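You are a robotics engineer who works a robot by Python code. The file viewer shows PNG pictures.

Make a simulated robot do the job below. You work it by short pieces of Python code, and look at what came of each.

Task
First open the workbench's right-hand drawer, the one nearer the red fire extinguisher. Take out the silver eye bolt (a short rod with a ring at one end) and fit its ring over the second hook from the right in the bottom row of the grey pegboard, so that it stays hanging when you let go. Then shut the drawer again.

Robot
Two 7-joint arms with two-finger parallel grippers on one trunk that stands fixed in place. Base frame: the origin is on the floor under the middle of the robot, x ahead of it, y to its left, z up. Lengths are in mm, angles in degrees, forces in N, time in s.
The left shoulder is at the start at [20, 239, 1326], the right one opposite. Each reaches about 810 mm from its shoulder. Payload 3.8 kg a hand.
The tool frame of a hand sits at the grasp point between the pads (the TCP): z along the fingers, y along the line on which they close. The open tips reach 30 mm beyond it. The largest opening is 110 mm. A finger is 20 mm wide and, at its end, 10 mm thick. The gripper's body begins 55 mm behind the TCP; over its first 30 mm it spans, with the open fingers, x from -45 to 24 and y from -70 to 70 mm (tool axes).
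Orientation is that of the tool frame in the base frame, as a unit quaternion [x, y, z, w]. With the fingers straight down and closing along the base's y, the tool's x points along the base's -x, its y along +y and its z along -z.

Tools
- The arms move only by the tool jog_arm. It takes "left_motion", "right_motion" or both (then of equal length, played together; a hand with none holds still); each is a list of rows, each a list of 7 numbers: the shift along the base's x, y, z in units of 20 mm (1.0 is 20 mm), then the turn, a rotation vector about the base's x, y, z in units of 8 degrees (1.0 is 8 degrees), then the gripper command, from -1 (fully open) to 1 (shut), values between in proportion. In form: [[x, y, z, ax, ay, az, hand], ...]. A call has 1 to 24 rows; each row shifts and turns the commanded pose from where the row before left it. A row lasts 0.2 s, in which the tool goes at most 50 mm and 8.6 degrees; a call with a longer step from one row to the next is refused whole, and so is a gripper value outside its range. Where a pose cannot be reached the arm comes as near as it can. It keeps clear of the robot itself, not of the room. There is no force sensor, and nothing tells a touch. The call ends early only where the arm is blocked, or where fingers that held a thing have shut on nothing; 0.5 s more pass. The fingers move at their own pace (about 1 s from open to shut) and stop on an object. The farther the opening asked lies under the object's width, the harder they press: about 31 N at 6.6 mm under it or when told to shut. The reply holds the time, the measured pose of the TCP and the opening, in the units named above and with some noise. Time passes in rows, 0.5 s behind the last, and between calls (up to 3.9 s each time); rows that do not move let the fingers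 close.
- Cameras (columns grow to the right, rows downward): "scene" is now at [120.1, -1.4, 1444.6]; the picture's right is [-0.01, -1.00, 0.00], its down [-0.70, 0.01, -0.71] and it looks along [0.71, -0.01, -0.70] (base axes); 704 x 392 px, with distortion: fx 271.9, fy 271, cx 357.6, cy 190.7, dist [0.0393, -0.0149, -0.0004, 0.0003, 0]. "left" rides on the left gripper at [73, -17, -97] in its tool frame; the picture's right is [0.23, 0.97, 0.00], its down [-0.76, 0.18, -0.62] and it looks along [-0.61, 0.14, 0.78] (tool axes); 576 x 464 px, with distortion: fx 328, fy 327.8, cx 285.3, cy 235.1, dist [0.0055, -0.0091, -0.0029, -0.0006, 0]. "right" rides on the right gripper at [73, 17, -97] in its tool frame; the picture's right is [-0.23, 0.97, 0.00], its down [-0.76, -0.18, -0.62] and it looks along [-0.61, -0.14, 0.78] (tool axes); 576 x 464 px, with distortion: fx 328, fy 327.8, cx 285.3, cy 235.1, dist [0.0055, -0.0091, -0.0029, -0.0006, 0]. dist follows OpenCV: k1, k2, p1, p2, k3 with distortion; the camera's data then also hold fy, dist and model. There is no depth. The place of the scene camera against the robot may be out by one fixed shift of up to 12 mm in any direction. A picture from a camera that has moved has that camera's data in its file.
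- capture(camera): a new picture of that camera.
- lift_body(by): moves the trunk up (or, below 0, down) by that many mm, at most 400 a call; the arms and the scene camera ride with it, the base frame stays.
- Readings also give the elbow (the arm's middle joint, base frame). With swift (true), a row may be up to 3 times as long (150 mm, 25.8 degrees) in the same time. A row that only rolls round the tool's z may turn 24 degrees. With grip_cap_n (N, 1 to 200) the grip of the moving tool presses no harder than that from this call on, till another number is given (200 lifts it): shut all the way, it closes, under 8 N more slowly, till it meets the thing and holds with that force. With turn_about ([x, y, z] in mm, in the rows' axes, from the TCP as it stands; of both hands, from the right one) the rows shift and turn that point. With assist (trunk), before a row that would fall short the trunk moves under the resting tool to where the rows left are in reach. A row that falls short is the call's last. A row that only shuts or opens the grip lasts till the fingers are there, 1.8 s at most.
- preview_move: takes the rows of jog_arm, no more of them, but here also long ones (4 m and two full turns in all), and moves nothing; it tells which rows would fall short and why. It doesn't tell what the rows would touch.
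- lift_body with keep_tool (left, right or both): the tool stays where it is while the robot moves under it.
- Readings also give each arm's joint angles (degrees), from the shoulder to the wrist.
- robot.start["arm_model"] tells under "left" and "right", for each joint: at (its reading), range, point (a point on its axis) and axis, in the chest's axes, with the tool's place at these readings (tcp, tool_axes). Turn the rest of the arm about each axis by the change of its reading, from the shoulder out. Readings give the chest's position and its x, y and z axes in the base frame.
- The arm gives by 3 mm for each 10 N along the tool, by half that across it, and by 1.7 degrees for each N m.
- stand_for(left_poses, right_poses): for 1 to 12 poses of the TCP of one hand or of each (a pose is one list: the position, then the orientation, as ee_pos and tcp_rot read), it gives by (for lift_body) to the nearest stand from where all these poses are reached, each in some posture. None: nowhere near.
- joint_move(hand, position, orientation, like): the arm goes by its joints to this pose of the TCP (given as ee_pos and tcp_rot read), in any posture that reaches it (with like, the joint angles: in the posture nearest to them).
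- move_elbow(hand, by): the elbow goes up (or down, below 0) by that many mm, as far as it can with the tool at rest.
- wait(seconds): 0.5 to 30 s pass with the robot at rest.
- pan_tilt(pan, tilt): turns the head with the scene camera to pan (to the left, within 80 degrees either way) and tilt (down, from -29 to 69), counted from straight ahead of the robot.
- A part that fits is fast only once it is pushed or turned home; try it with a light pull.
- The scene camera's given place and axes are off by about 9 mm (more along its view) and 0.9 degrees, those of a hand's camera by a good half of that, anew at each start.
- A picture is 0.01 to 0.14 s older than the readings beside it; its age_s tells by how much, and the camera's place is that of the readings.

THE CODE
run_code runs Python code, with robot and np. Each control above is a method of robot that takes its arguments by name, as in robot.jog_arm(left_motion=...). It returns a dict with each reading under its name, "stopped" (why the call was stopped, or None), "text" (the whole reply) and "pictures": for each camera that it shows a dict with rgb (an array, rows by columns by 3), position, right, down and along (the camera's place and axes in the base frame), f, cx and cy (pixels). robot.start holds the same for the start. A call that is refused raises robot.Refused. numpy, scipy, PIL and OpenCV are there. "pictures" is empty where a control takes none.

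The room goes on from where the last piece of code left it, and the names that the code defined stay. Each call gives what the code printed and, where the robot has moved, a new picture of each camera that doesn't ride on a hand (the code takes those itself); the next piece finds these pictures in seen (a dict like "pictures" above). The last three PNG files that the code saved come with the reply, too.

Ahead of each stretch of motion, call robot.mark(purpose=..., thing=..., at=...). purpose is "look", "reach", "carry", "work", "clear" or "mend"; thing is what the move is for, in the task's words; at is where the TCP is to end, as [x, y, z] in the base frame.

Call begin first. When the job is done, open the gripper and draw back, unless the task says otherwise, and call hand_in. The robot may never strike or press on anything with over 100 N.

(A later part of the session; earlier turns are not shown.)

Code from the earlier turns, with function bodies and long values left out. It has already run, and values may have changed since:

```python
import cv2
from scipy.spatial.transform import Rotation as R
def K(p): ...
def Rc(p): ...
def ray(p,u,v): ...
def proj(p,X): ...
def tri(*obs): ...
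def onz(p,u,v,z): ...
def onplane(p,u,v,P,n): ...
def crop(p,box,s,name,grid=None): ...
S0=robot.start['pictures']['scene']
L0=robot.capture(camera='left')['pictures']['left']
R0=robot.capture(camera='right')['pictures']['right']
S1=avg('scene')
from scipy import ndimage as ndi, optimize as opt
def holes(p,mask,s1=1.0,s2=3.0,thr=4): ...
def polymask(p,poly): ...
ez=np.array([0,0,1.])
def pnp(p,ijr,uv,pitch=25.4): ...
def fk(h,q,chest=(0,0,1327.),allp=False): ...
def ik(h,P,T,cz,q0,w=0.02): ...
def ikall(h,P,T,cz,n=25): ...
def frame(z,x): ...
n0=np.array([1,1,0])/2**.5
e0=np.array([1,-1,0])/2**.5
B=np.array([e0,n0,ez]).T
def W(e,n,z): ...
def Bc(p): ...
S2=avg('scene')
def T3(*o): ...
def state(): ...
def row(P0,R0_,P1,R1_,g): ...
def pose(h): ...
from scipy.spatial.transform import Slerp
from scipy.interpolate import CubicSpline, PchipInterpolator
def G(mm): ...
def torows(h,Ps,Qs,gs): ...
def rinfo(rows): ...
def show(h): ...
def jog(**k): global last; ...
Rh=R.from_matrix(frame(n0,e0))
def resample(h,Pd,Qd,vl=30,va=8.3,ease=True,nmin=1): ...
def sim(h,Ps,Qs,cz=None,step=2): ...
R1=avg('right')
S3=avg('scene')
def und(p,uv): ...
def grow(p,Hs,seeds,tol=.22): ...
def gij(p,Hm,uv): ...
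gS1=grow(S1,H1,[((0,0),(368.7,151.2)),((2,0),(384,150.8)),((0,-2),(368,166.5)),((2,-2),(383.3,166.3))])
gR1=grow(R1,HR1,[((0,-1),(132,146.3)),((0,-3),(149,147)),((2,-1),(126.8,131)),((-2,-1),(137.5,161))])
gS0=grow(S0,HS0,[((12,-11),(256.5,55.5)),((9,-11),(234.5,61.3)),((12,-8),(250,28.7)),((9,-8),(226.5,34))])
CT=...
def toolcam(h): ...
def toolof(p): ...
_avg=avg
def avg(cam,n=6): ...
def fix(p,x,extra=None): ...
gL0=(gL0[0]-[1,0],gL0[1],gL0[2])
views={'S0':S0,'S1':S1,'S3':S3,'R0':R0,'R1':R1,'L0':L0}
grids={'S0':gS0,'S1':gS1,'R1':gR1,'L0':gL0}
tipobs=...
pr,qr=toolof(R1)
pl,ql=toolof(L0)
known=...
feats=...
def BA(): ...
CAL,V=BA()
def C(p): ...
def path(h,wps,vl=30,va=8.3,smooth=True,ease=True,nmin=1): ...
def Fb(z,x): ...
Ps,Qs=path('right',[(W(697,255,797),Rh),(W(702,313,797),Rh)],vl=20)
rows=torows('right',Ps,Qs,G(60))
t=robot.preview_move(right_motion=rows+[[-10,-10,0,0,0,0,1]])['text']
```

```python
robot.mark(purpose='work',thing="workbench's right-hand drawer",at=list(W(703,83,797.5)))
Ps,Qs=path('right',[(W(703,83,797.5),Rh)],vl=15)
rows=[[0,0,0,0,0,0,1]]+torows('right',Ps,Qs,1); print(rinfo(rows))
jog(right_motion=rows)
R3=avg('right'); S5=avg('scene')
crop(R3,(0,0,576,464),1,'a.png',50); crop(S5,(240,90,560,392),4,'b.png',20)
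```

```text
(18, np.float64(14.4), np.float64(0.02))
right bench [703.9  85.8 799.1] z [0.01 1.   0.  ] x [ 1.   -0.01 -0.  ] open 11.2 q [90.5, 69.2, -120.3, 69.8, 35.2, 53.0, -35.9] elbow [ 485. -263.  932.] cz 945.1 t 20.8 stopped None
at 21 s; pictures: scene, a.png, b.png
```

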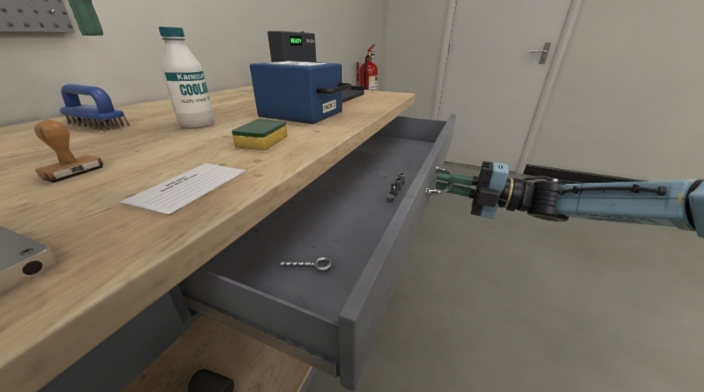

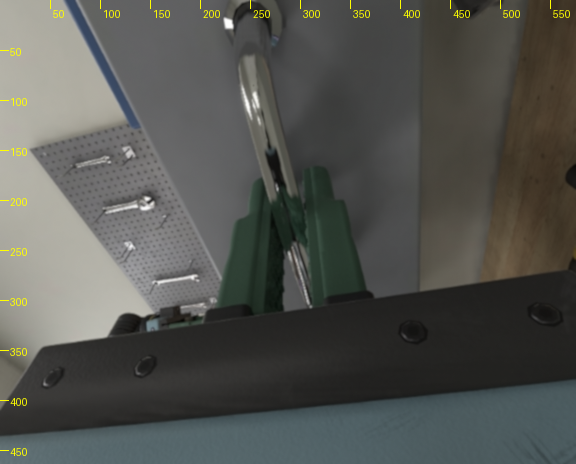

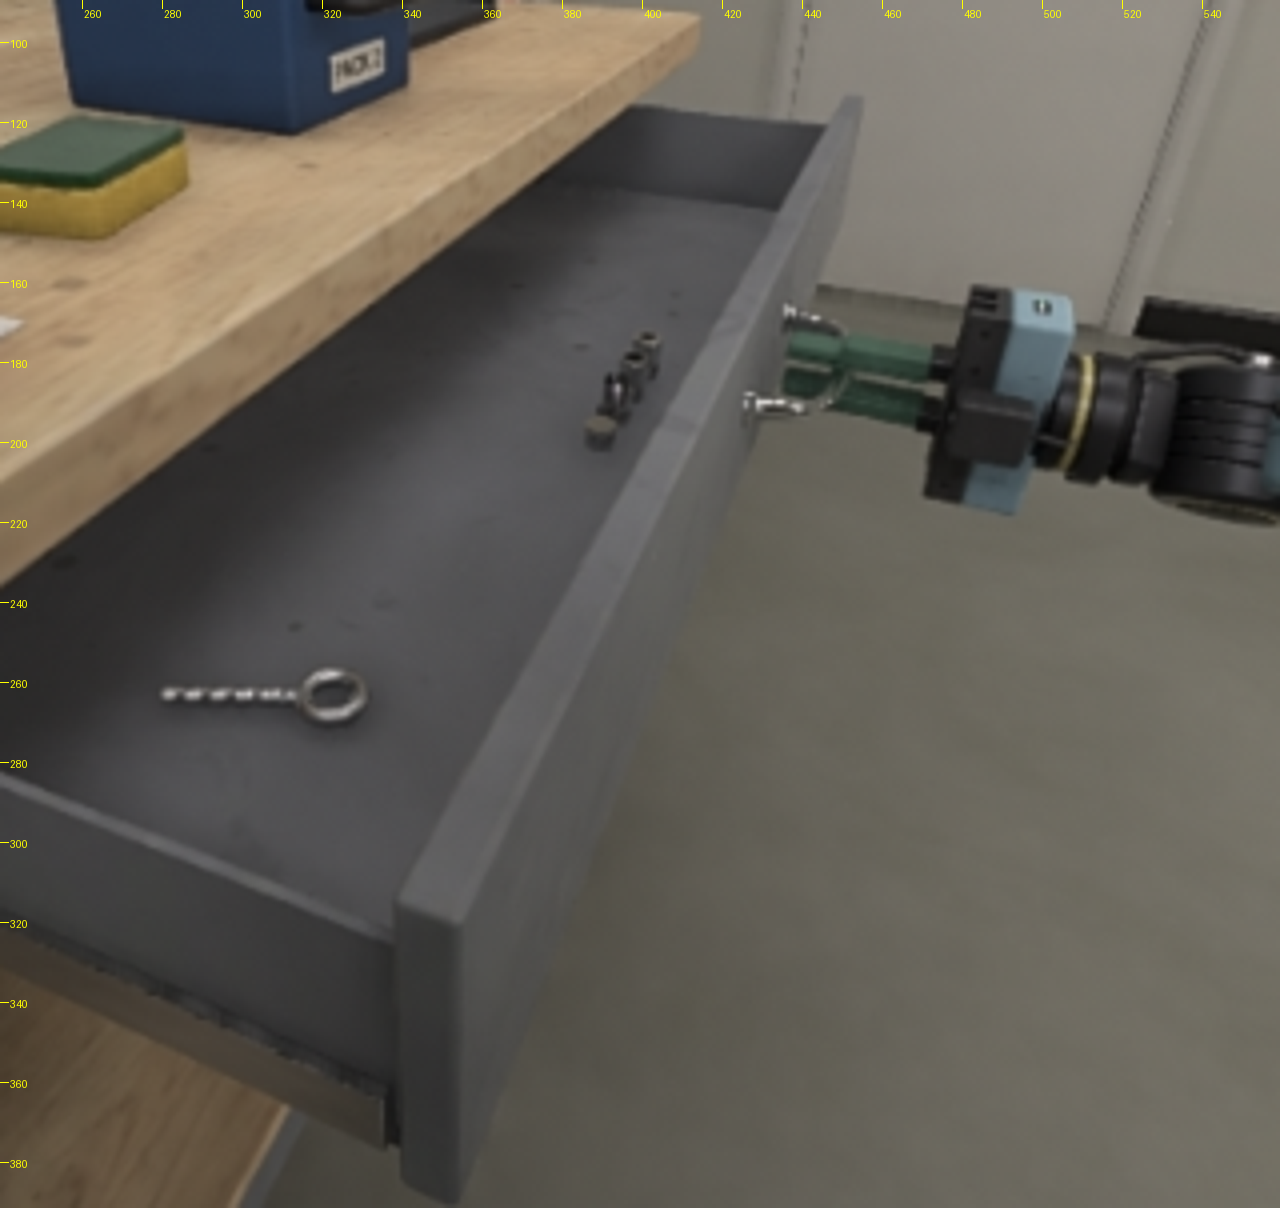

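```python
c5=C(S5); print(Bc(c5['position']))
print('post',Bc(onz(c5,427,191,796.5)))
nf=Bc(onz(c5,427,191,796.5))[1]
for nm,uv in [('front top L',(354.5,320)),('front bot L',(354,390)),('front top R',(455,114))]: print(nm,Bc(onplane(c5,*uv,n0*nf,n0)))
print('front inner top',Bc(onz(c5,339,314,854)))
for nm,uv in [('floor far corner',(432,141.5)),('wall top far',(444,121)),('floor far2',(385,136))]: print(nm,Bc(onplane(c5,*uv,e0*1135,e0)))
for nm,uv in [('wall top near',(337,323)),('wall top near2',(240,283))]: print(nm,Bc(onplane(c5,*uv,e0*275,e0)))
for z in (760,770):
    a,b,c_=[onz(c5,*uv,z) for uv in [(280,262.7),(322.5,263),(331.3,263)]]; print(z,Bc(a),Bc(b),Bc(c_),np.linalg.norm(a-c_),a,b)
crop(S5,(270,245,340,280),16,'a.png',10)
L1=avg('left'); crop(L1,(0,0,576,464),2,'b.png',50)
```

```text
[ 114.96   65.05 1072.79]
post [644.15 126.25 796.5 ]
front top L [258.59 126.25 858.9 ]
front bot L [259.63 126.25 744.36]
front top R [1070.94  126.25  871.16]
front inner top [261.75 143.05 854.  ]
floor far corner [1135.    193.06  750.07]
wall top far [1135.    162.71  830.  ]
floor far2 [1135.    377.48  747.08]
wall top near [275.   152.67 819.12]
wall top near2 [275.   280.28 820.84]
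760 [370.84 305.19 760.  ] [397.55 242.67 760.  ] [403.25 229.75 760.  ] 82.10968632511359 [478.03 -46.42 760.  ] [ 452.7  -109.51  760.  ]
770 [362.66 297.51 770.  ] [388.51 236.99 770.  ] [394.04 224.49 770.  ] 79.4846133430672 [466.81 -46.06 770.  ] [ 442.3  -107.14  770.  ]
at 21 s; pictures: a.png, b.png
```

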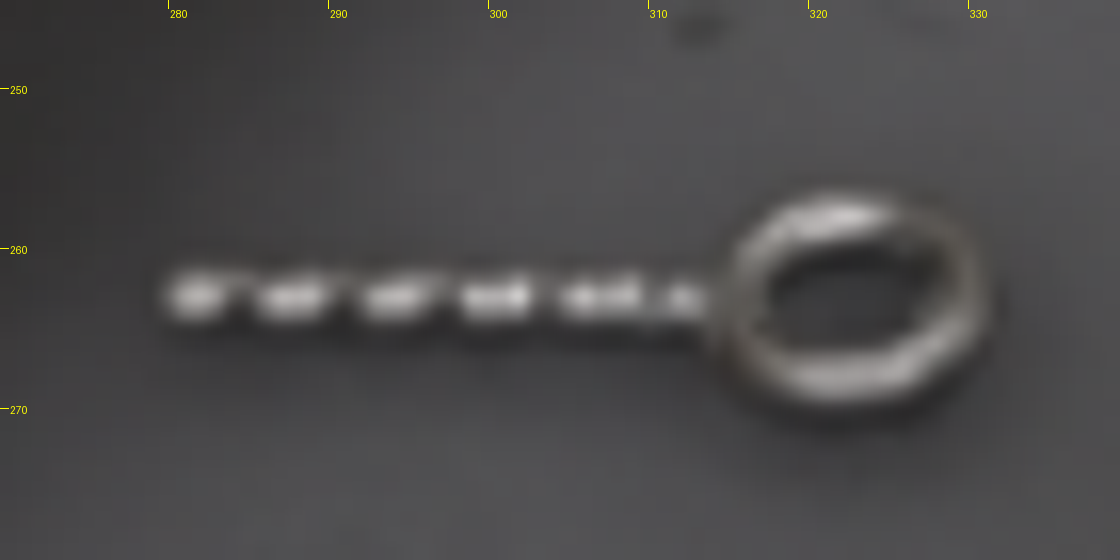

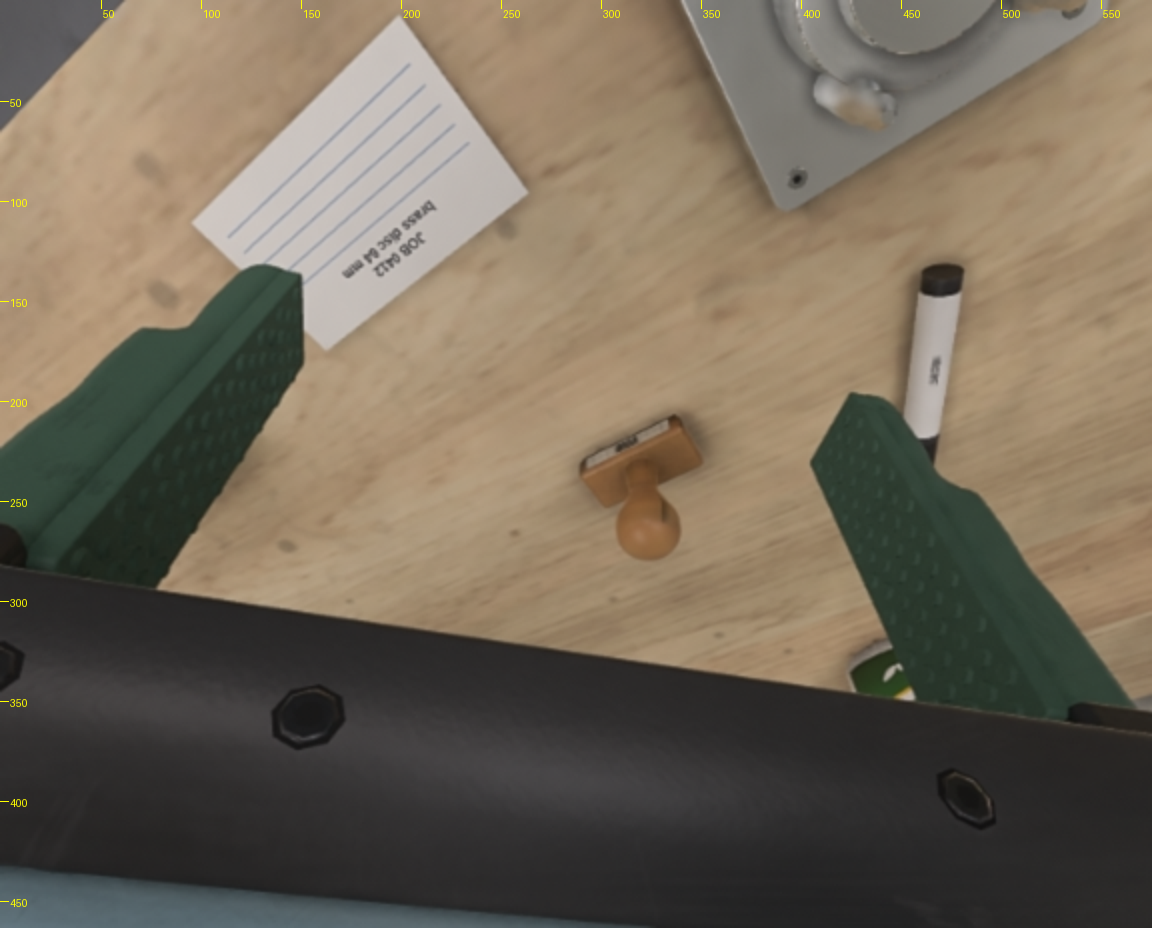

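```python
d=np.array([.393,-.92,0])
Rg=Fb([0,0,-1],d)
for cz in (1100,1200):
    print('pick',cz)
    for o in ikall('left',W(386,196,780),Rg.as_matrix(),cz,20)[:8]: print('  ',round(o[0]),o[1].round(),Bc(o[2]).round())
def Rhang(phi,yaw,roll=0):
    ph,ya=np.radians([phi,yaw]); return Fb([np.sin(ya)*np.cos(ph),np.cos(ya)*np.cos(ph),-np.sin(ph)],[0,0,1])*R.from_euler('z',roll,degrees=True)
for phi,yaw,roll in [(32,25,0),(32,15,0),(30,15,20),(30,15,-20)]:
    Q=Rhang(phi,yaw,roll); P=W(214,905,1385)-Q.apply([45,0,27]); print('hang',phi,yaw,roll,Bc(P),np.linalg.norm(P-Q.apply([0,0,190])-[20,240,1450]))
    for o in ikall('left',P,Q.as_matrix(),1450,12)[::2]: print('  ',round(o[0]),o[1].round(),Bc(o[2]).round())
```

```text
pick 1100
   12 [  73.  -11.  -92.   64. -105.   84.  -35.] [ 120.  327. 1009.]
   11 [  70.  -12.  -88.   64. -110.   87.  -36.] [117. 324. 995.]
   11 [  69.  -12.  -86.   64. -112.   88.  -36.] [116. 323. 991.]
   11 [  68.  -12.  -85.   64. -114.   89.  -37.] [115. 321. 986.]
   11 [  79.  -12. -101.   64.  -96.   78.  -34.] [ 127.  329. 1036.]
   9 [  59.  -14.  -71.   64. -129.   98.  -42.] [106. 300. 949.]
   9 [  86.  -14. -112.   64.  -84.   70.  -34.] [ 135.  324. 1070.]
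   7 [  52.  -16.  -61.   64.   39. -103.  133.] [101. 277. 926.]
pick 1200
   7 [  60.  -16.  -91.   49. -117.   77.  -43.] [ 112.  287. 1049.]
   7 [  59.  -16.  -88.   49. -120.   79.  -44.] [ 110.  284. 1043.]
   7 [  58.  -16.  -88.   49. -121.   79.  -44.] [ 109.  283. 1042.]
   7 [  58.  -16.  -87.   49. -121.   79.  -44.] [ 109.  283. 1042.]
   7 [  64.  -16.  -98.   49. -109.   74.  -42.] [ 118.  291. 1063.]
   6 [ 53. -17. -77.  49.  48. -83. 132.] [ 102.  272. 1024.]
   6 [  50.  -17.  -71.   49. -139.   86.  -50.] [  97.  262. 1014.]
   2 [ 42. -21. -54.  49.  22. -91. 122.] [ 90. 231. 994.]
hang 32 25 0 [ 194.25  862.64 1361.15] 602.7689371339551
   27 [  87.   36.  -76.   40.   50.  -43. -145.] [ -76.  498. 1440.]
   16 [  77.   31.  -44.   40.   30.  -50. -156.] [ -61.  490. 1405.]
   13 [  75.   29.  -35.   40.   25.  -51. -159.] [ -54.  487. 1397.]
   9 [  73.   26.  -25.   40.   18.  -53. -163.] [ -44.  482. 1389.]
   6 [ 74.   7.  32.  40. 158.  52.  -9.] [  25.  445. 1387.]
   0 [ 74.   8.  30.  40. -21. -52. 172.] [  23.  446. 1386.]
hang 32 15 0 [ 201.9   859.85 1361.15] 608.7879672629783
   33 [  95.   30. -102.   35.   57.  -44. -126.] [ -47.  488. 1468.]
   33 [  81.   28.  -56.   35.   26.  -52. -138.] [ -39.  485. 1423.]
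   24 [ 80.   1.  50.  35. 127.  45.   3.] [  52.  430. 1413.]
   19 [  85.   30.  -70.   35. -145.   50.   46.] [ -44.  487. 1435.]
hang 30 15 20 [ 187.61  865.97 1361.88] 603.4283240661581
   20 [  84.   33.  -69.   40.   33.  -50. -152.] [ -62.  493. 1430.]
   15 [  80.   31.  -55.   40.   24.  -52. -157.] [ -56.  490. 1414.]
   14 [  82.   33.  -65.   40. -150.   50.   26.] [ -61.  492. 1425.]
   9 [  80.   31.  -57.   40. -155.   51.   23.] [ -57.  490. 1416.]
   5 [ 73.   7.  28.  40. -33. -50. 167.] [  30.  441. 1384.]
   3 [  73.   25.  -27.   40.    6.  -54. -169.] [ -35.  478. 1389.]
hang 30 15 -20 [ 217.34  858.01 1361.88] 612.0550979922291
   30 [  77.   21.  -31.   32.    5.  -52. -125.] [ -11.  470. 1406.]
   30 [  77.   21.  -31.   32.    5.  -52. -125.] [ -11.  470. 1406.]
   30 [  75.    9.   16.   32.  -29.  -49. -142.] [  28.  446. 1397.]
   21 [ 97.  -2. 112.  32.  63.  24.  25.] [  61.  423. 1476.]
at 21 s; pictures: none, as the robot has not moved
```

```python
p,q=pose('left'); show('left')
for n_ in (205,180):
  for D in (100,160,220):
    A_=W(386,n_,950-D); B_=W(386,n_,775-D)
    print(n_,D,robot.preview_move(left_motion=[row(p,q,A_,Rg,0),row(A_,Rg,B_,Rg,0)])['text'])
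print(robot.stand_for(left_poses=[list(W(386,200,z))+list(Rg.as_quat()) for z in (778,950)])['text'])
Q=Rhang(32,20); P=W(214,915,1382)-Q.apply([45,0,27])
print(robot.stand_for(left_poses=[list(P)+list(Q.as_quat())])['text'])
print(robot.preview_move(right_motion=[list(-n0*90/20)+[0,0,0,1],list(-n0*70/20)+[0,0,0,0]])['text'])
```

```text
left bench [ 240.8  434.9 1103.7] z [ 0.  0. -1.] x [-0.71 -0.71  0.  ] open 110.0 q [131.4, 14.6, -99.5, 52.1, 122.1, -115.2, 41.5] elbow [ -22.  392. 1156.] cz 945.1 t 20.8 stopped None
205 100 every row is in reach
205 160 every row is in reach
205 220 every row is in reach
180 100 every row is in reach
180 160 every row is in reach
180 220 every row is in reach
by: 100.0
by: None
every row is in reach
at 21 s; pictures: scene
```

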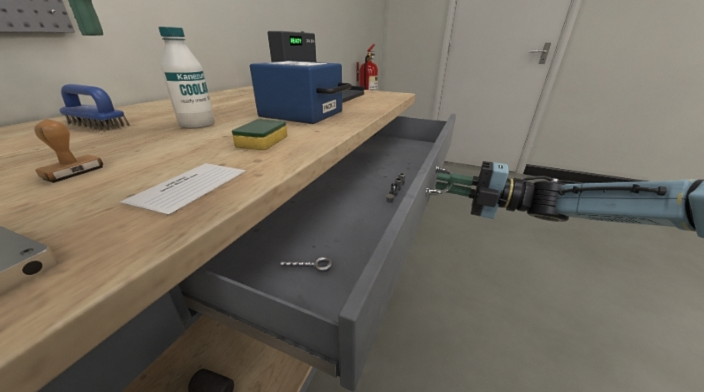

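```python
for phi in (35,30,25,20,10):
    Q=Rhang(phi,24); P=W(214,915,1380)-Q.apply([45,0,27]); w=P-Q.apply([0,0,190]); D=w[2]-945
    P2=P-[0,0,D]; Pm=P2-W(60,130,0)
    print(phi,round(np.linalg.norm(w[:2]-[20,240])),round(w[2]),robot.stand_for(left_poses=[list(P)+list(Q.as_quat())])['text'],robot.stand_for(left_poses=[list(P2)+list(Q.as_quat())])['text'],
      robot.preview_move(left_motion=[row(p,q,W(386,200,900),Rg,0),row(W(386,200,900),Rg,Pm,Q,0),row(Pm,Q,P2,Q,0)])['text'])
```

```text
35 616 1468 by: None by: None left hand would fall short: row 2, 3 (row 2: joint 3, 7 at its end (1 is at the shoulder); short by 365.0 mm and 84.0 degrees; another posture of the arm reaches the last pose; with assist the robot looks for a place from which the rows are in reach)
30 609 1450 by: None by: None left hand would fall short: row 2, 3 (row 2: joint 3, 7 at its end (1 is at the shoulder); short by 370.0 mm and 86.0 degrees; another posture of the arm reaches the last pose; with assist the robot looks for a place from which the rows are in reach)
25 604 1431 by: None by: None left hand would fall short: row 2, 3 (row 2: joint 3, 7 at its end (1 is at the shoulder); short by 373.0 mm and 88.0 degrees; another posture of the arm reaches the last pose; with assist the robot looks for a place from which the rows are in reach)
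20 600 1412 by: None by: None left hand would fall short: row 2, 3 (row 2: joint 3, 7 at its end (1 is at the shoulder); short by 377.0 mm and 89.0 degrees; another posture of the arm reaches the last pose; with assist the robot looks for a place from which the rows are in reach)
10 598 1373 by: None by: None left hand would fall short: row 2, 3 (row 2: joint 3, 7 at its end (1 is at the shoulder); short by 386.0 mm and 92.0 degrees; another posture of the arm reaches the last pose; with assist the robot looks for a place from which the rows are in reach)
at 21 s; pictures: scene
```

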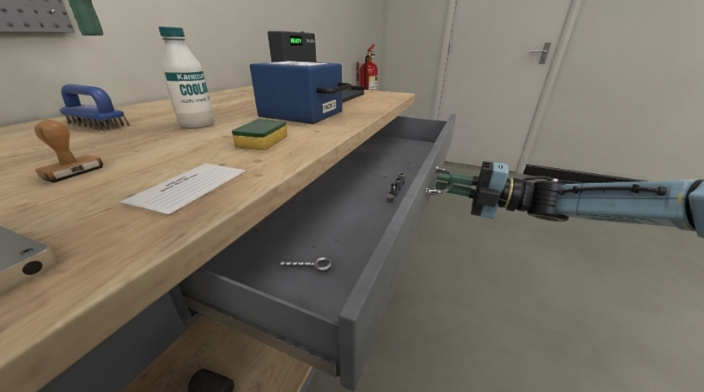

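```python
robot.mark(purpose='work',thing="workbench's right-hand drawer",at=list(W(703,-2,797.5)))
rows=[list(-n0*s/20)+[0,0,0,1] for s in (6,12,12,12,12,10,9,7,5)]
jog(right_motion=rows,grip_cap_n=20)
R4=avg('right'); S6=avg('scene'); c6=C(S6)
crop(R4,(0,0,576,464),1,'a.png',50); crop(S6,(280,90,600,392),4,'b.png',20)
```

```text
right bench [704.3   0.  798.1] z [0.01 1.   0.01] x [ 1.   -0.01 -0.  ] open 11.5 q [90.7, 79.1, -120.4, 70.6, 28.9, 60.3, -32.7] elbow [ 463. -313.  931.] cz 945.1 t 23.1 stopped None
at 23 s; pictures: scene, a.png, b.png
```

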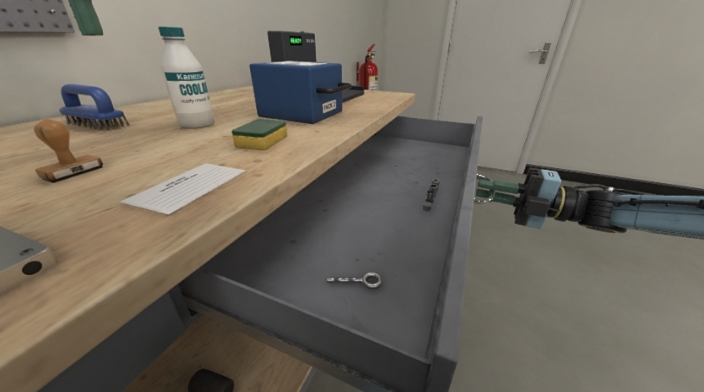

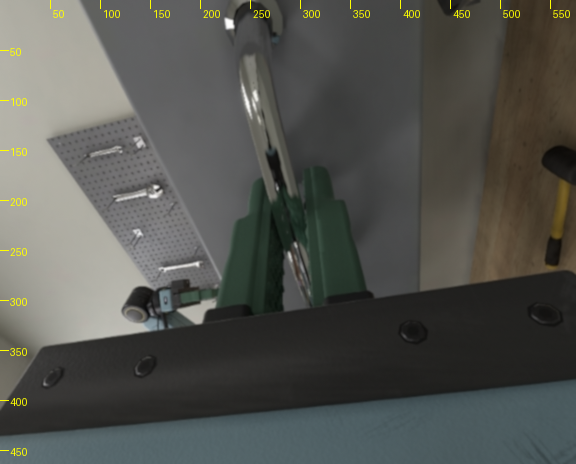

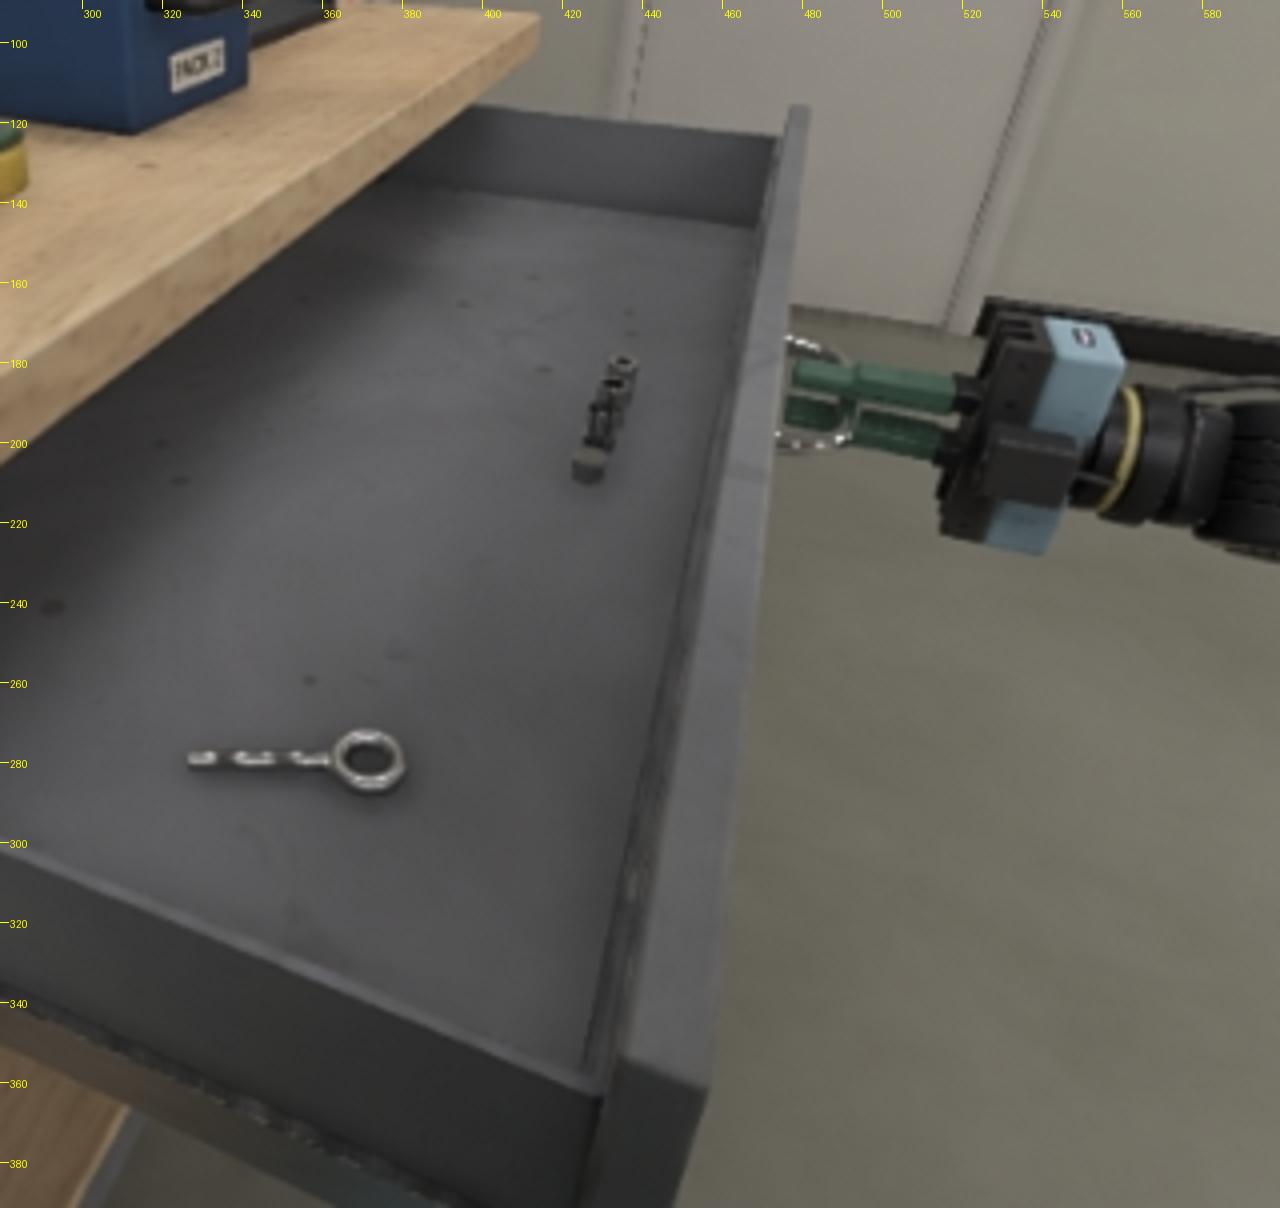

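```python
dn=toolof(R4)[0]-toolof(R3)[0]; print(Bc(dn))
c5s=dict(c5); c5s['position']=c5['position']+n0*(dn@n0)
print('ring',T3((c5s,322.6,263),(c6,371.7,279.2)),'end',T3((c5s,280,262.8),(c6,326.5,278.8)),'spot',T3((c5s,313,246),(c6,357,259.3)))
robot.mark(purpose='clear',thing="workbench's right-hand drawer handle",at=list(W(704,-65,798)))
rows=[[0,0,0,0,0,0,G(45)]]+[list(-n0*s/20)+[0,0,0,G(45)] for s in (12,22,20,11)]
jog(right_motion=rows,grip_cap_n=200)
robot.mark(purpose='reach',thing="silver eye bolt",at=list(W(386,200,782)))
last=robot.lift_body(by=190,keep_tool='left'); show('left'); show('right')
S7=avg('scene'); c7=C(S7); u,v=proj(c7,W(390,190,755))[0].astype(int)
crop(S7,(u-45,v-30,u+45,v+30),12,'a.png',10)
```

```text
[ -0.94 -86.84   0.5 ]
ring (array([406.12, 161.04, 750.55]), [0.0, 0.0]) end (array([377.65, 224.73, 751.55]), [0.1, 0.1]) spot (array([440.38, 200.54, 747.08]), [0.2, 0.2])
right bench [703.3 -68.6 796. ] z [0. 1. 0.] x [ 1. -0. -0.] open 45.3 q [89.2, 84.5, -120.1, 66.8, 25.4, 69.1, -30.5] elbow [ 448. -338.  932.] cz 945.1 t 25.3 stopped None
left bench [ 240.8  434.2 1103.6] z [ 0.  0. -1.] x [-0.71 -0.71 -0.  ] open 110.0 q [118.9, 28.0, -104.7, 86.2, 115.2, -91.4, 55.2] elbow [ -57.  459. 1274.] cz 1135.3 t 28.5 stopped None
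right bench [703.  -66.9 986.4] z [-0.  1.  0.] x [ 1.  0. -0.] open 45.3 q [92.6, 84.2, -124.3, 66.8, 26.3, 69.3, -31.0] elbow [ 450. -340. 1120.] cz 1135.3 t 28.5 stopped None
at 28 s; pictures: scene, a.png
```

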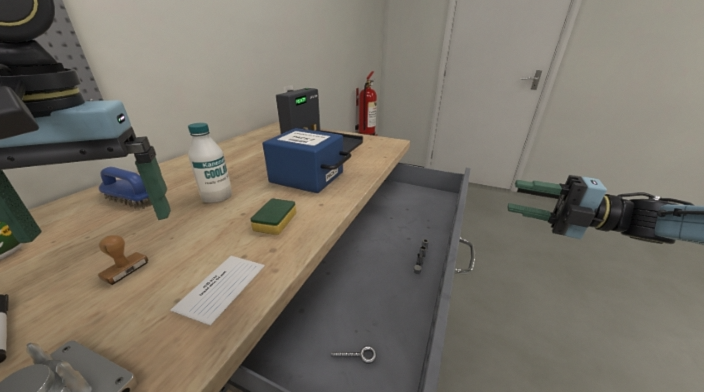

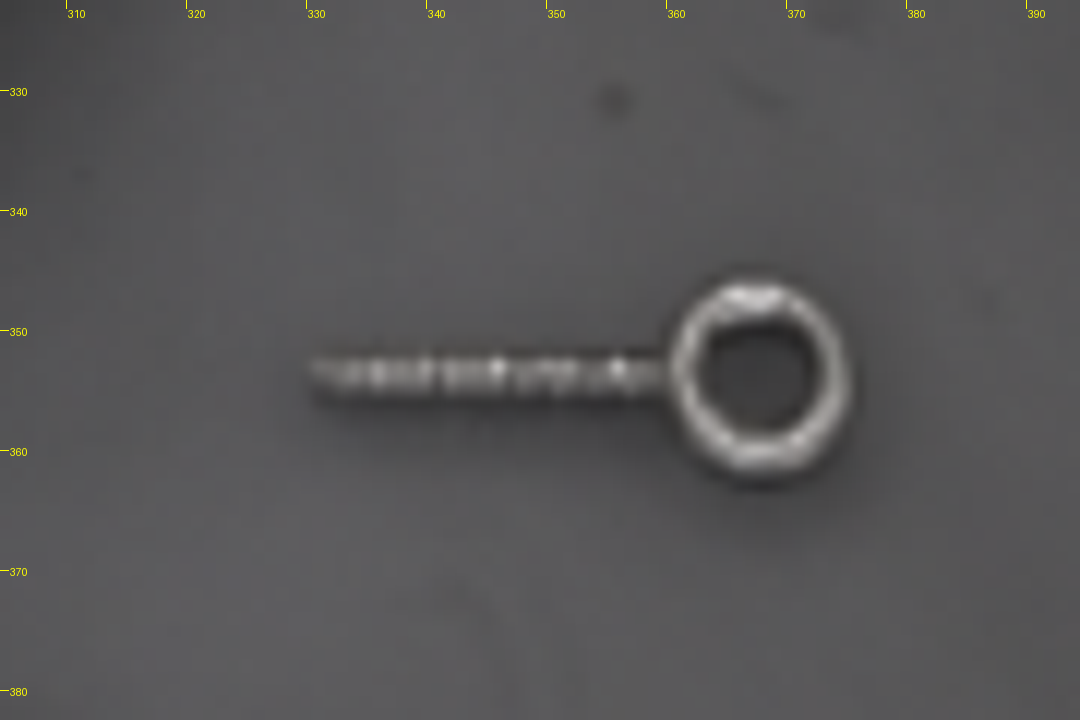

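```python
ring,e_=tri((c6,371.7,279.2),(c7,367.7,353.8)); end,e2=tri((c6,326.5,278.8),(c7,330.3,353.6))
print(Bc(ring),e_,Bc(end),e2,T3((c6,357,259.3),(c7,355.6,330.8)))
dv=ring-end; dv[2]=0; print(np.linalg.norm(dv)); dv/=np.linalg.norm(dv)
Rg=R.from_matrix(frame(-ez,dv)); Pg=ring-44*dv; print(Bc(Pg),Bc(dv))
def atz(P,z): return np.array([P[0],P[1],z])
Ps,Qs=path('left',[(atz(Pg,935),Rg),(atz(Pg,830),Rg)],vl=28)
gs=[G(110)]*2+[G(30)]*(len(Ps)-2)
rows=torows('left',Ps,Qs,gs); print(rinfo(rows)); sim('left',Ps,Qs)
t=robot.preview_move(left_motion=rows+[[0,0,-2.7,0,0,0,0]])['text']; print(t)
```

```text
[404.   160.46 752.82] [0.1, 0.1] [376.56 224.17 752.92] [0.1, 0.1] (array([439.82, 200.44, 747.84]), [0.2, 0.2])
69.36741120538026
[386.6  200.87 752.82] [ 0.4  -0.92  0.  ]
(18, np.float64(26.6), np.float64(7.5))
0 [ 248.  423. 1102.] [ 0.  0. -1.] cam [ 210.  358. 1199.] [ 119.   26. -105.   86.  116.  -91.   58.] 0.0
2 [ 275.  379. 1093.] [ 0.  0. -1.] cam [ 247.  309. 1190.] [ 119.   20. -105.   86.  117.  -88.   71.] 0.0
4 [ 303.  335. 1079.] [ 0.  0. -1.] cam [ 285.  262. 1176.] [ 118.   13. -106.   84.  118.  -85.   84.] 0.0
6 [ 329.  293. 1059.] [ 0.  0. -1.] cam [ 323.  219. 1156.] [ 118.    6. -107.   81.  120.  -82.   97.] 0.0
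8 [ 353.  254. 1033.] [ 0.  0. -1.] cam [ 361.  180. 1130.] [ 116.   -2. -109.   78.  121.  -78.  109.] 0.0
10 [374. 221. 997.] [ 0.  0. -1.] cam [ 397.  150. 1094.] [ 114.   -9. -112.   73.  122.  -74.  123.] 0.0
12 [386. 202. 949.] [ 0.  0. -1.] cam [ 426.  139. 1046.] [ 112.  -15. -119.   70.  125.  -68.  137.] 0.0
14 [387. 201. 896.] [ 0.  0. -1.] cam [431. 141. 993.] [ 106.  -17. -122.   69.  121.  -64.  142.] 0.0
16 [387. 201. 843.] [ 0.  0. -1.] cam [431. 141. 940.] [  99.  -17. -124.   66.  115.  -61.  143.] 0.0
17 [387. 201. 830.] [ 0.  0. -1.] cam [431. 141. 927.] [  97.  -18. -124.   65.  114.  -61.  143.] 0.0
every row is in reach
at 28 s; pictures: scene
```

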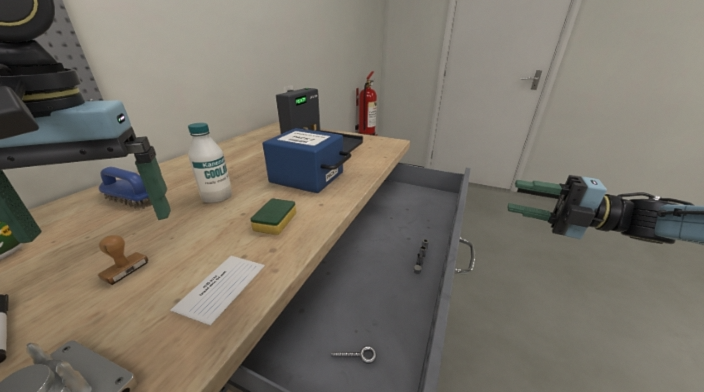

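```python
robot.mark(purpose='reach',thing="silver eye bolt",at=list(atz(Pg,779)))
jog(left_motion=rows)
L2=avg('left',10); S8=avg('scene',10); l2=C(L2); c8=C(S8)
print(Bc(toolof(L2)[0]))
crop(L2,(0,0,576,464),2,'a.png',50); crop(S8,(290,270,410,380),9,'b.png',10)
print(proj(l2,[ring,end]))
```

```text
left bench [385.8 200.3 828.8] z [ 0. -0. -1.] x [ 0.4  -0.92  0.  ] open 29.7 q [93.6, -15.4, -119.1, 65.9, 106.6, -64.2, 145.1] elbow [ 140.  321. 1142.] cz 1135.3 t 32.6 stopped None
[385.7  200.87 830.95]
[[312.01  47.46]
 [278.24 183.15]]
at 33 s; pictures: scene, a.png, b.png
```

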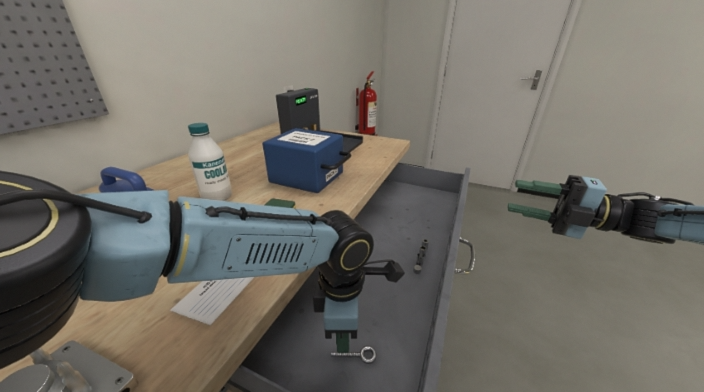

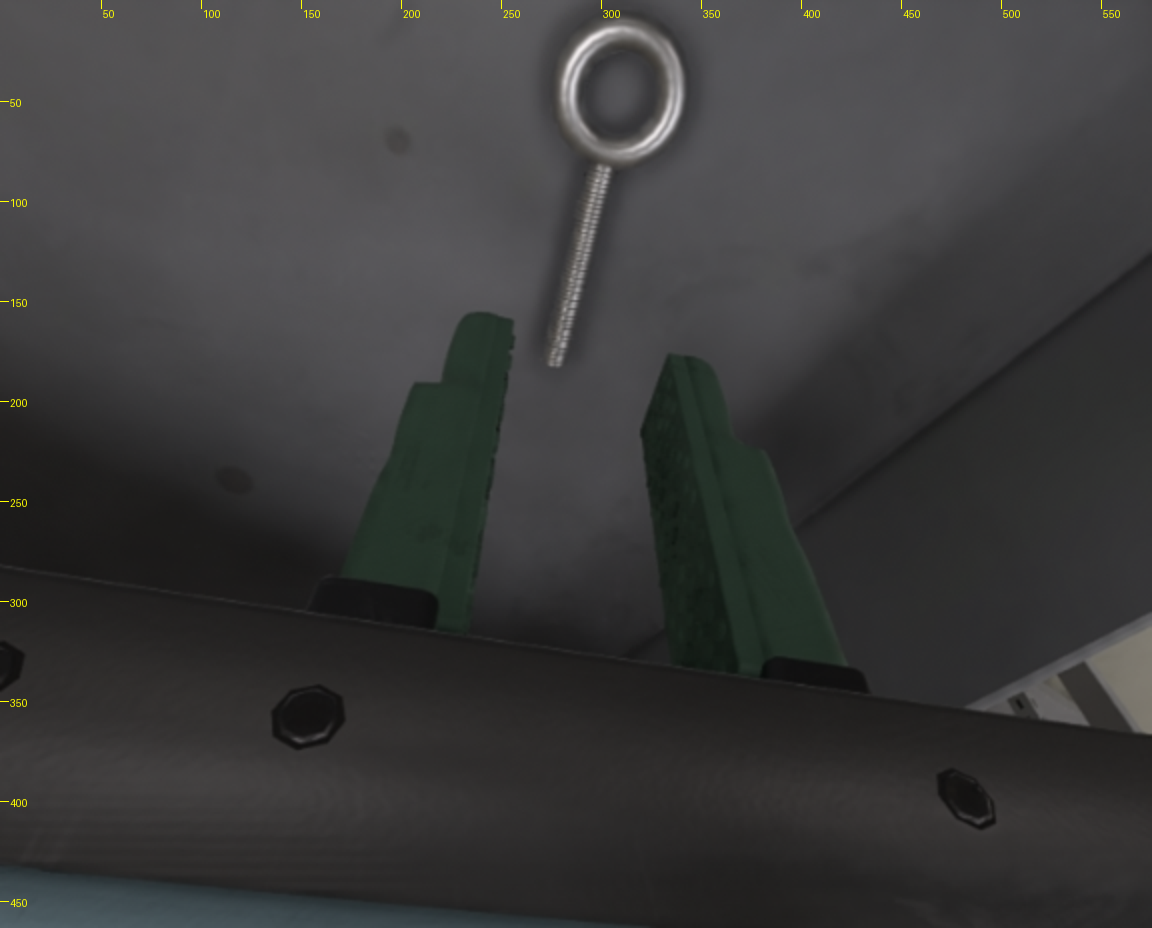

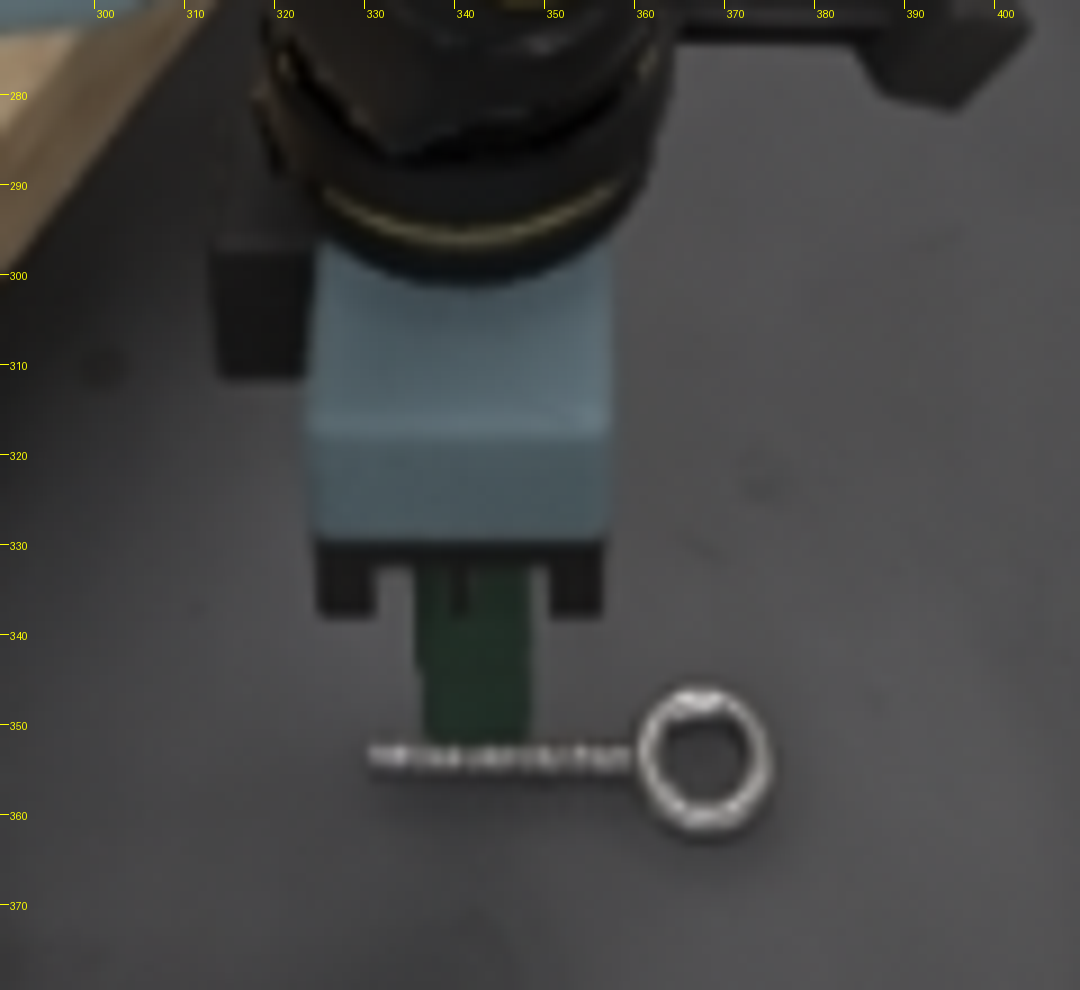

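```python
ring,e_=tri((c6,371.7,279.2),(c7,367.7,353.8),(l2,310,46.8)); end,e2=tri((c6,326.5,278.8),(c7,330.3,353.6),(l2,276.8,181.3))
print(Bc(ring),e_,Bc(end),e2,T3((c6,357,259.3),(c7,355.6,330.8),(l2,198.5,70)),T3((c6,292.5,241),(c8,301,310.3),(l2,117,239.5)))
pt,qt=toolof(L2); print('in tool',qt.inv().apply(ring-pt),qt.inv().apply(end-pt))
f=lambda a,b: np.linalg.norm(onz(l2,*a,752)-onz(l2,*b,752))
print('OD',f((278.5,45),(342.3,47)),'ID',f((288.5,45),(332,47)),'rod',f((290,112),(298.5,114)))
print(proj(C(toolcam('left')),[[10,-15,30],[10,15,30],[-10,15,30]]))
crop(L2,(240,0,360,225),5,'a.png',10)
```

```text
[404.72 160.75 751.85] [0.2, 0.2, 0.1] [377.43 224.59 751.56] [0.2, 0.2, 0.2] (array([440.46, 200.59, 747.04]), [0.2, 0.3, 0.2]) (array([436.85, 329.03, 746.42]), [0.6, 0.1, 0.7])
in tool [44.19 -1.18 79.21] [-25.23  -1.39  79.34]
OD 28.20166853137911 ID 19.247397910025896 rod 4.3474291531313956
[[257.88 159.06]
 [332.47 175.29]
 [317.92 215.56]]
at 33 s; pictures: a.png
```

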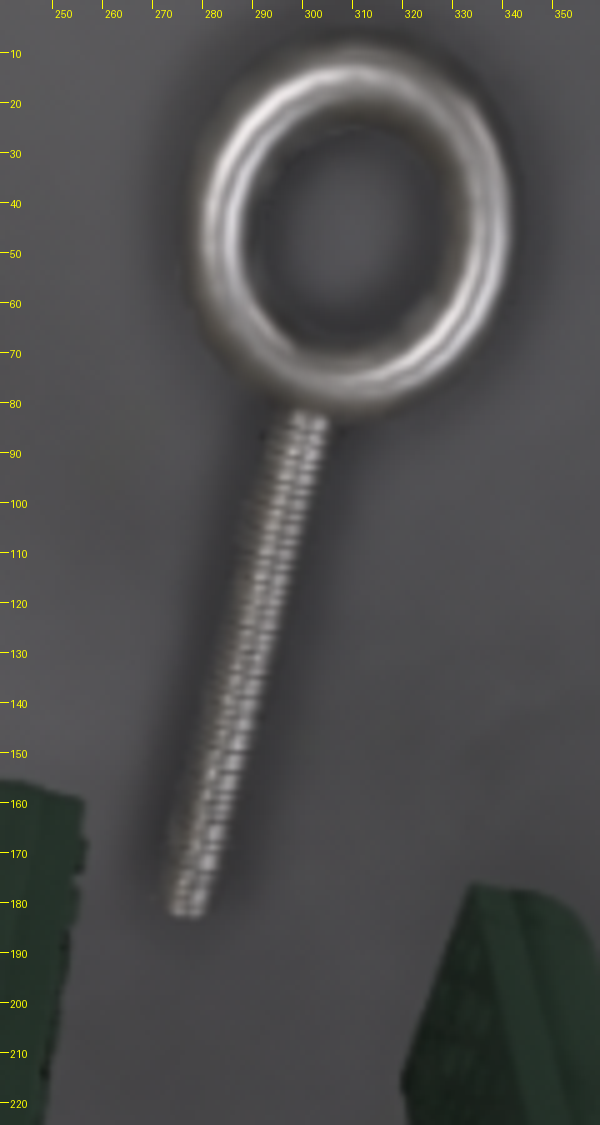

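```python
PC={}
def pose(h):
    key=(h,last.get('t'))
    if key not in PC: PC[key]=toolof(avg(h,12))
    return PC[key]
p,q=pose('left'); print(Bc(p))
dv=ring-end; dv[2]=0; dv/=np.linalg.norm(dv); Pg=ring-43*dv
Ps=[atz(Pg,z) for z in (820,803,790,783,779.5,777.5)]
rows=torows('left',Ps,[Rg]*6,G(22))
jog(left_motion=rows)
L3=avg('left',12); S9=avg('scene'); l3=C(L3)
pt,qt=toolof(L3); print(Bc(pt),proj(l3,[ring,end]))
crop(L3,(200,20,400,300),4,'a.png',20); crop(S9,(290,280,410,390),8,'b.png',10)
```

```text
[385.7  200.87 830.95]
left bench [388.  198.9 778.5] z [-0. -0. -1.] x [ 0.4  -0.92  0.  ] open 21.7 q [83.0, -16.2, -116.2, 58.8, 97.4, -65.9, 143.4] elbow [ 138.  312. 1087.] cz 1134.8 t 34.1 stopped None
[387.95 198.92 778.49] [[318.99  84.7 ]
 [273.87 244.35]]
at 34 s; pictures: scene, a.png, b.png
```

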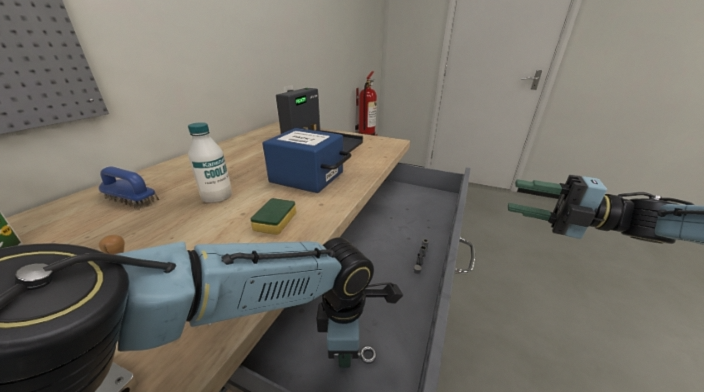

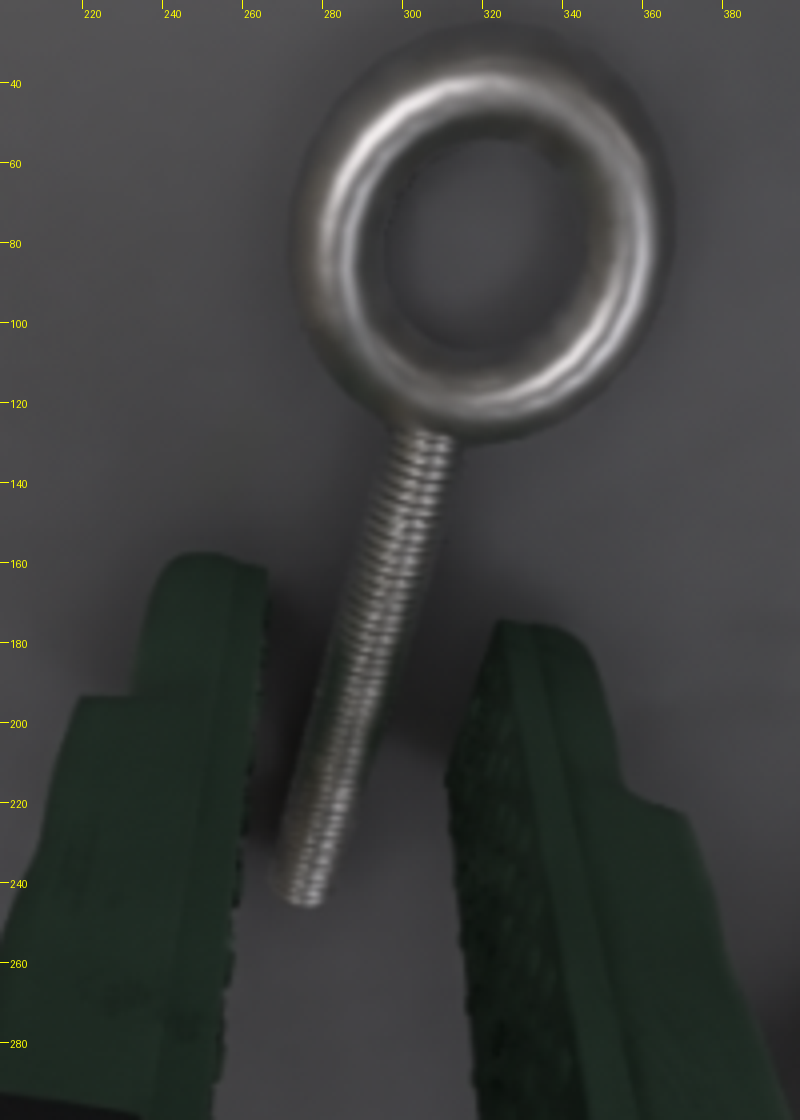

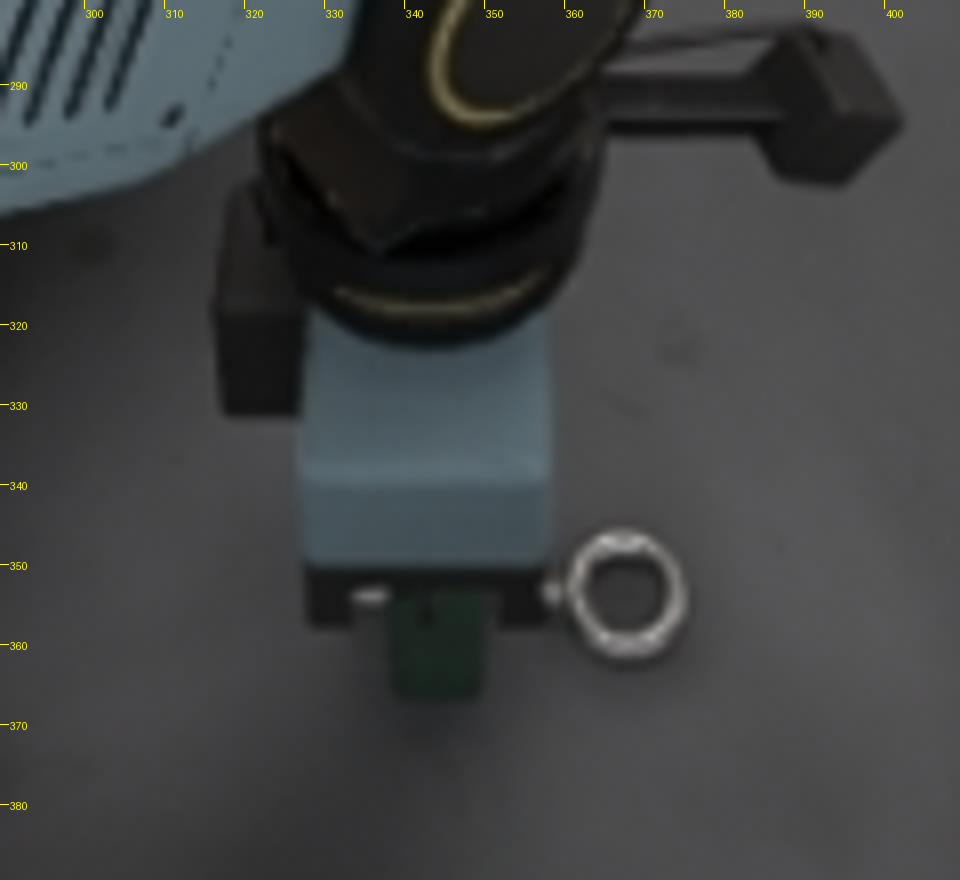

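```python
jog(left_motion=[[0,0,0,0,0,0,1]])
L4=avg('left',12); print(Bc(toolof(L4)[0]))
def enh(p,lo=20,hi=140): return np.clip((p['rgb'].astype(float)-lo)*255/(hi-lo),0,255).astype(np.uint8)
crop(enh(L4),(200,20,400,300),4,'a.png',20)
```

```text
left bench [387.9 198.8 778.4] z [-0. -0. -1.] x [ 0.4  -0.92  0.  ] open 6.4 q [83.0, -16.2, -116.2, 58.8, 97.4, -65.9, 143.4] elbow [ 138.  312. 1087.] cz 1134.8 t 34.9 stopped None
[387.9  198.85 778.38]
at 35 s; pictures: scene, a.png
```

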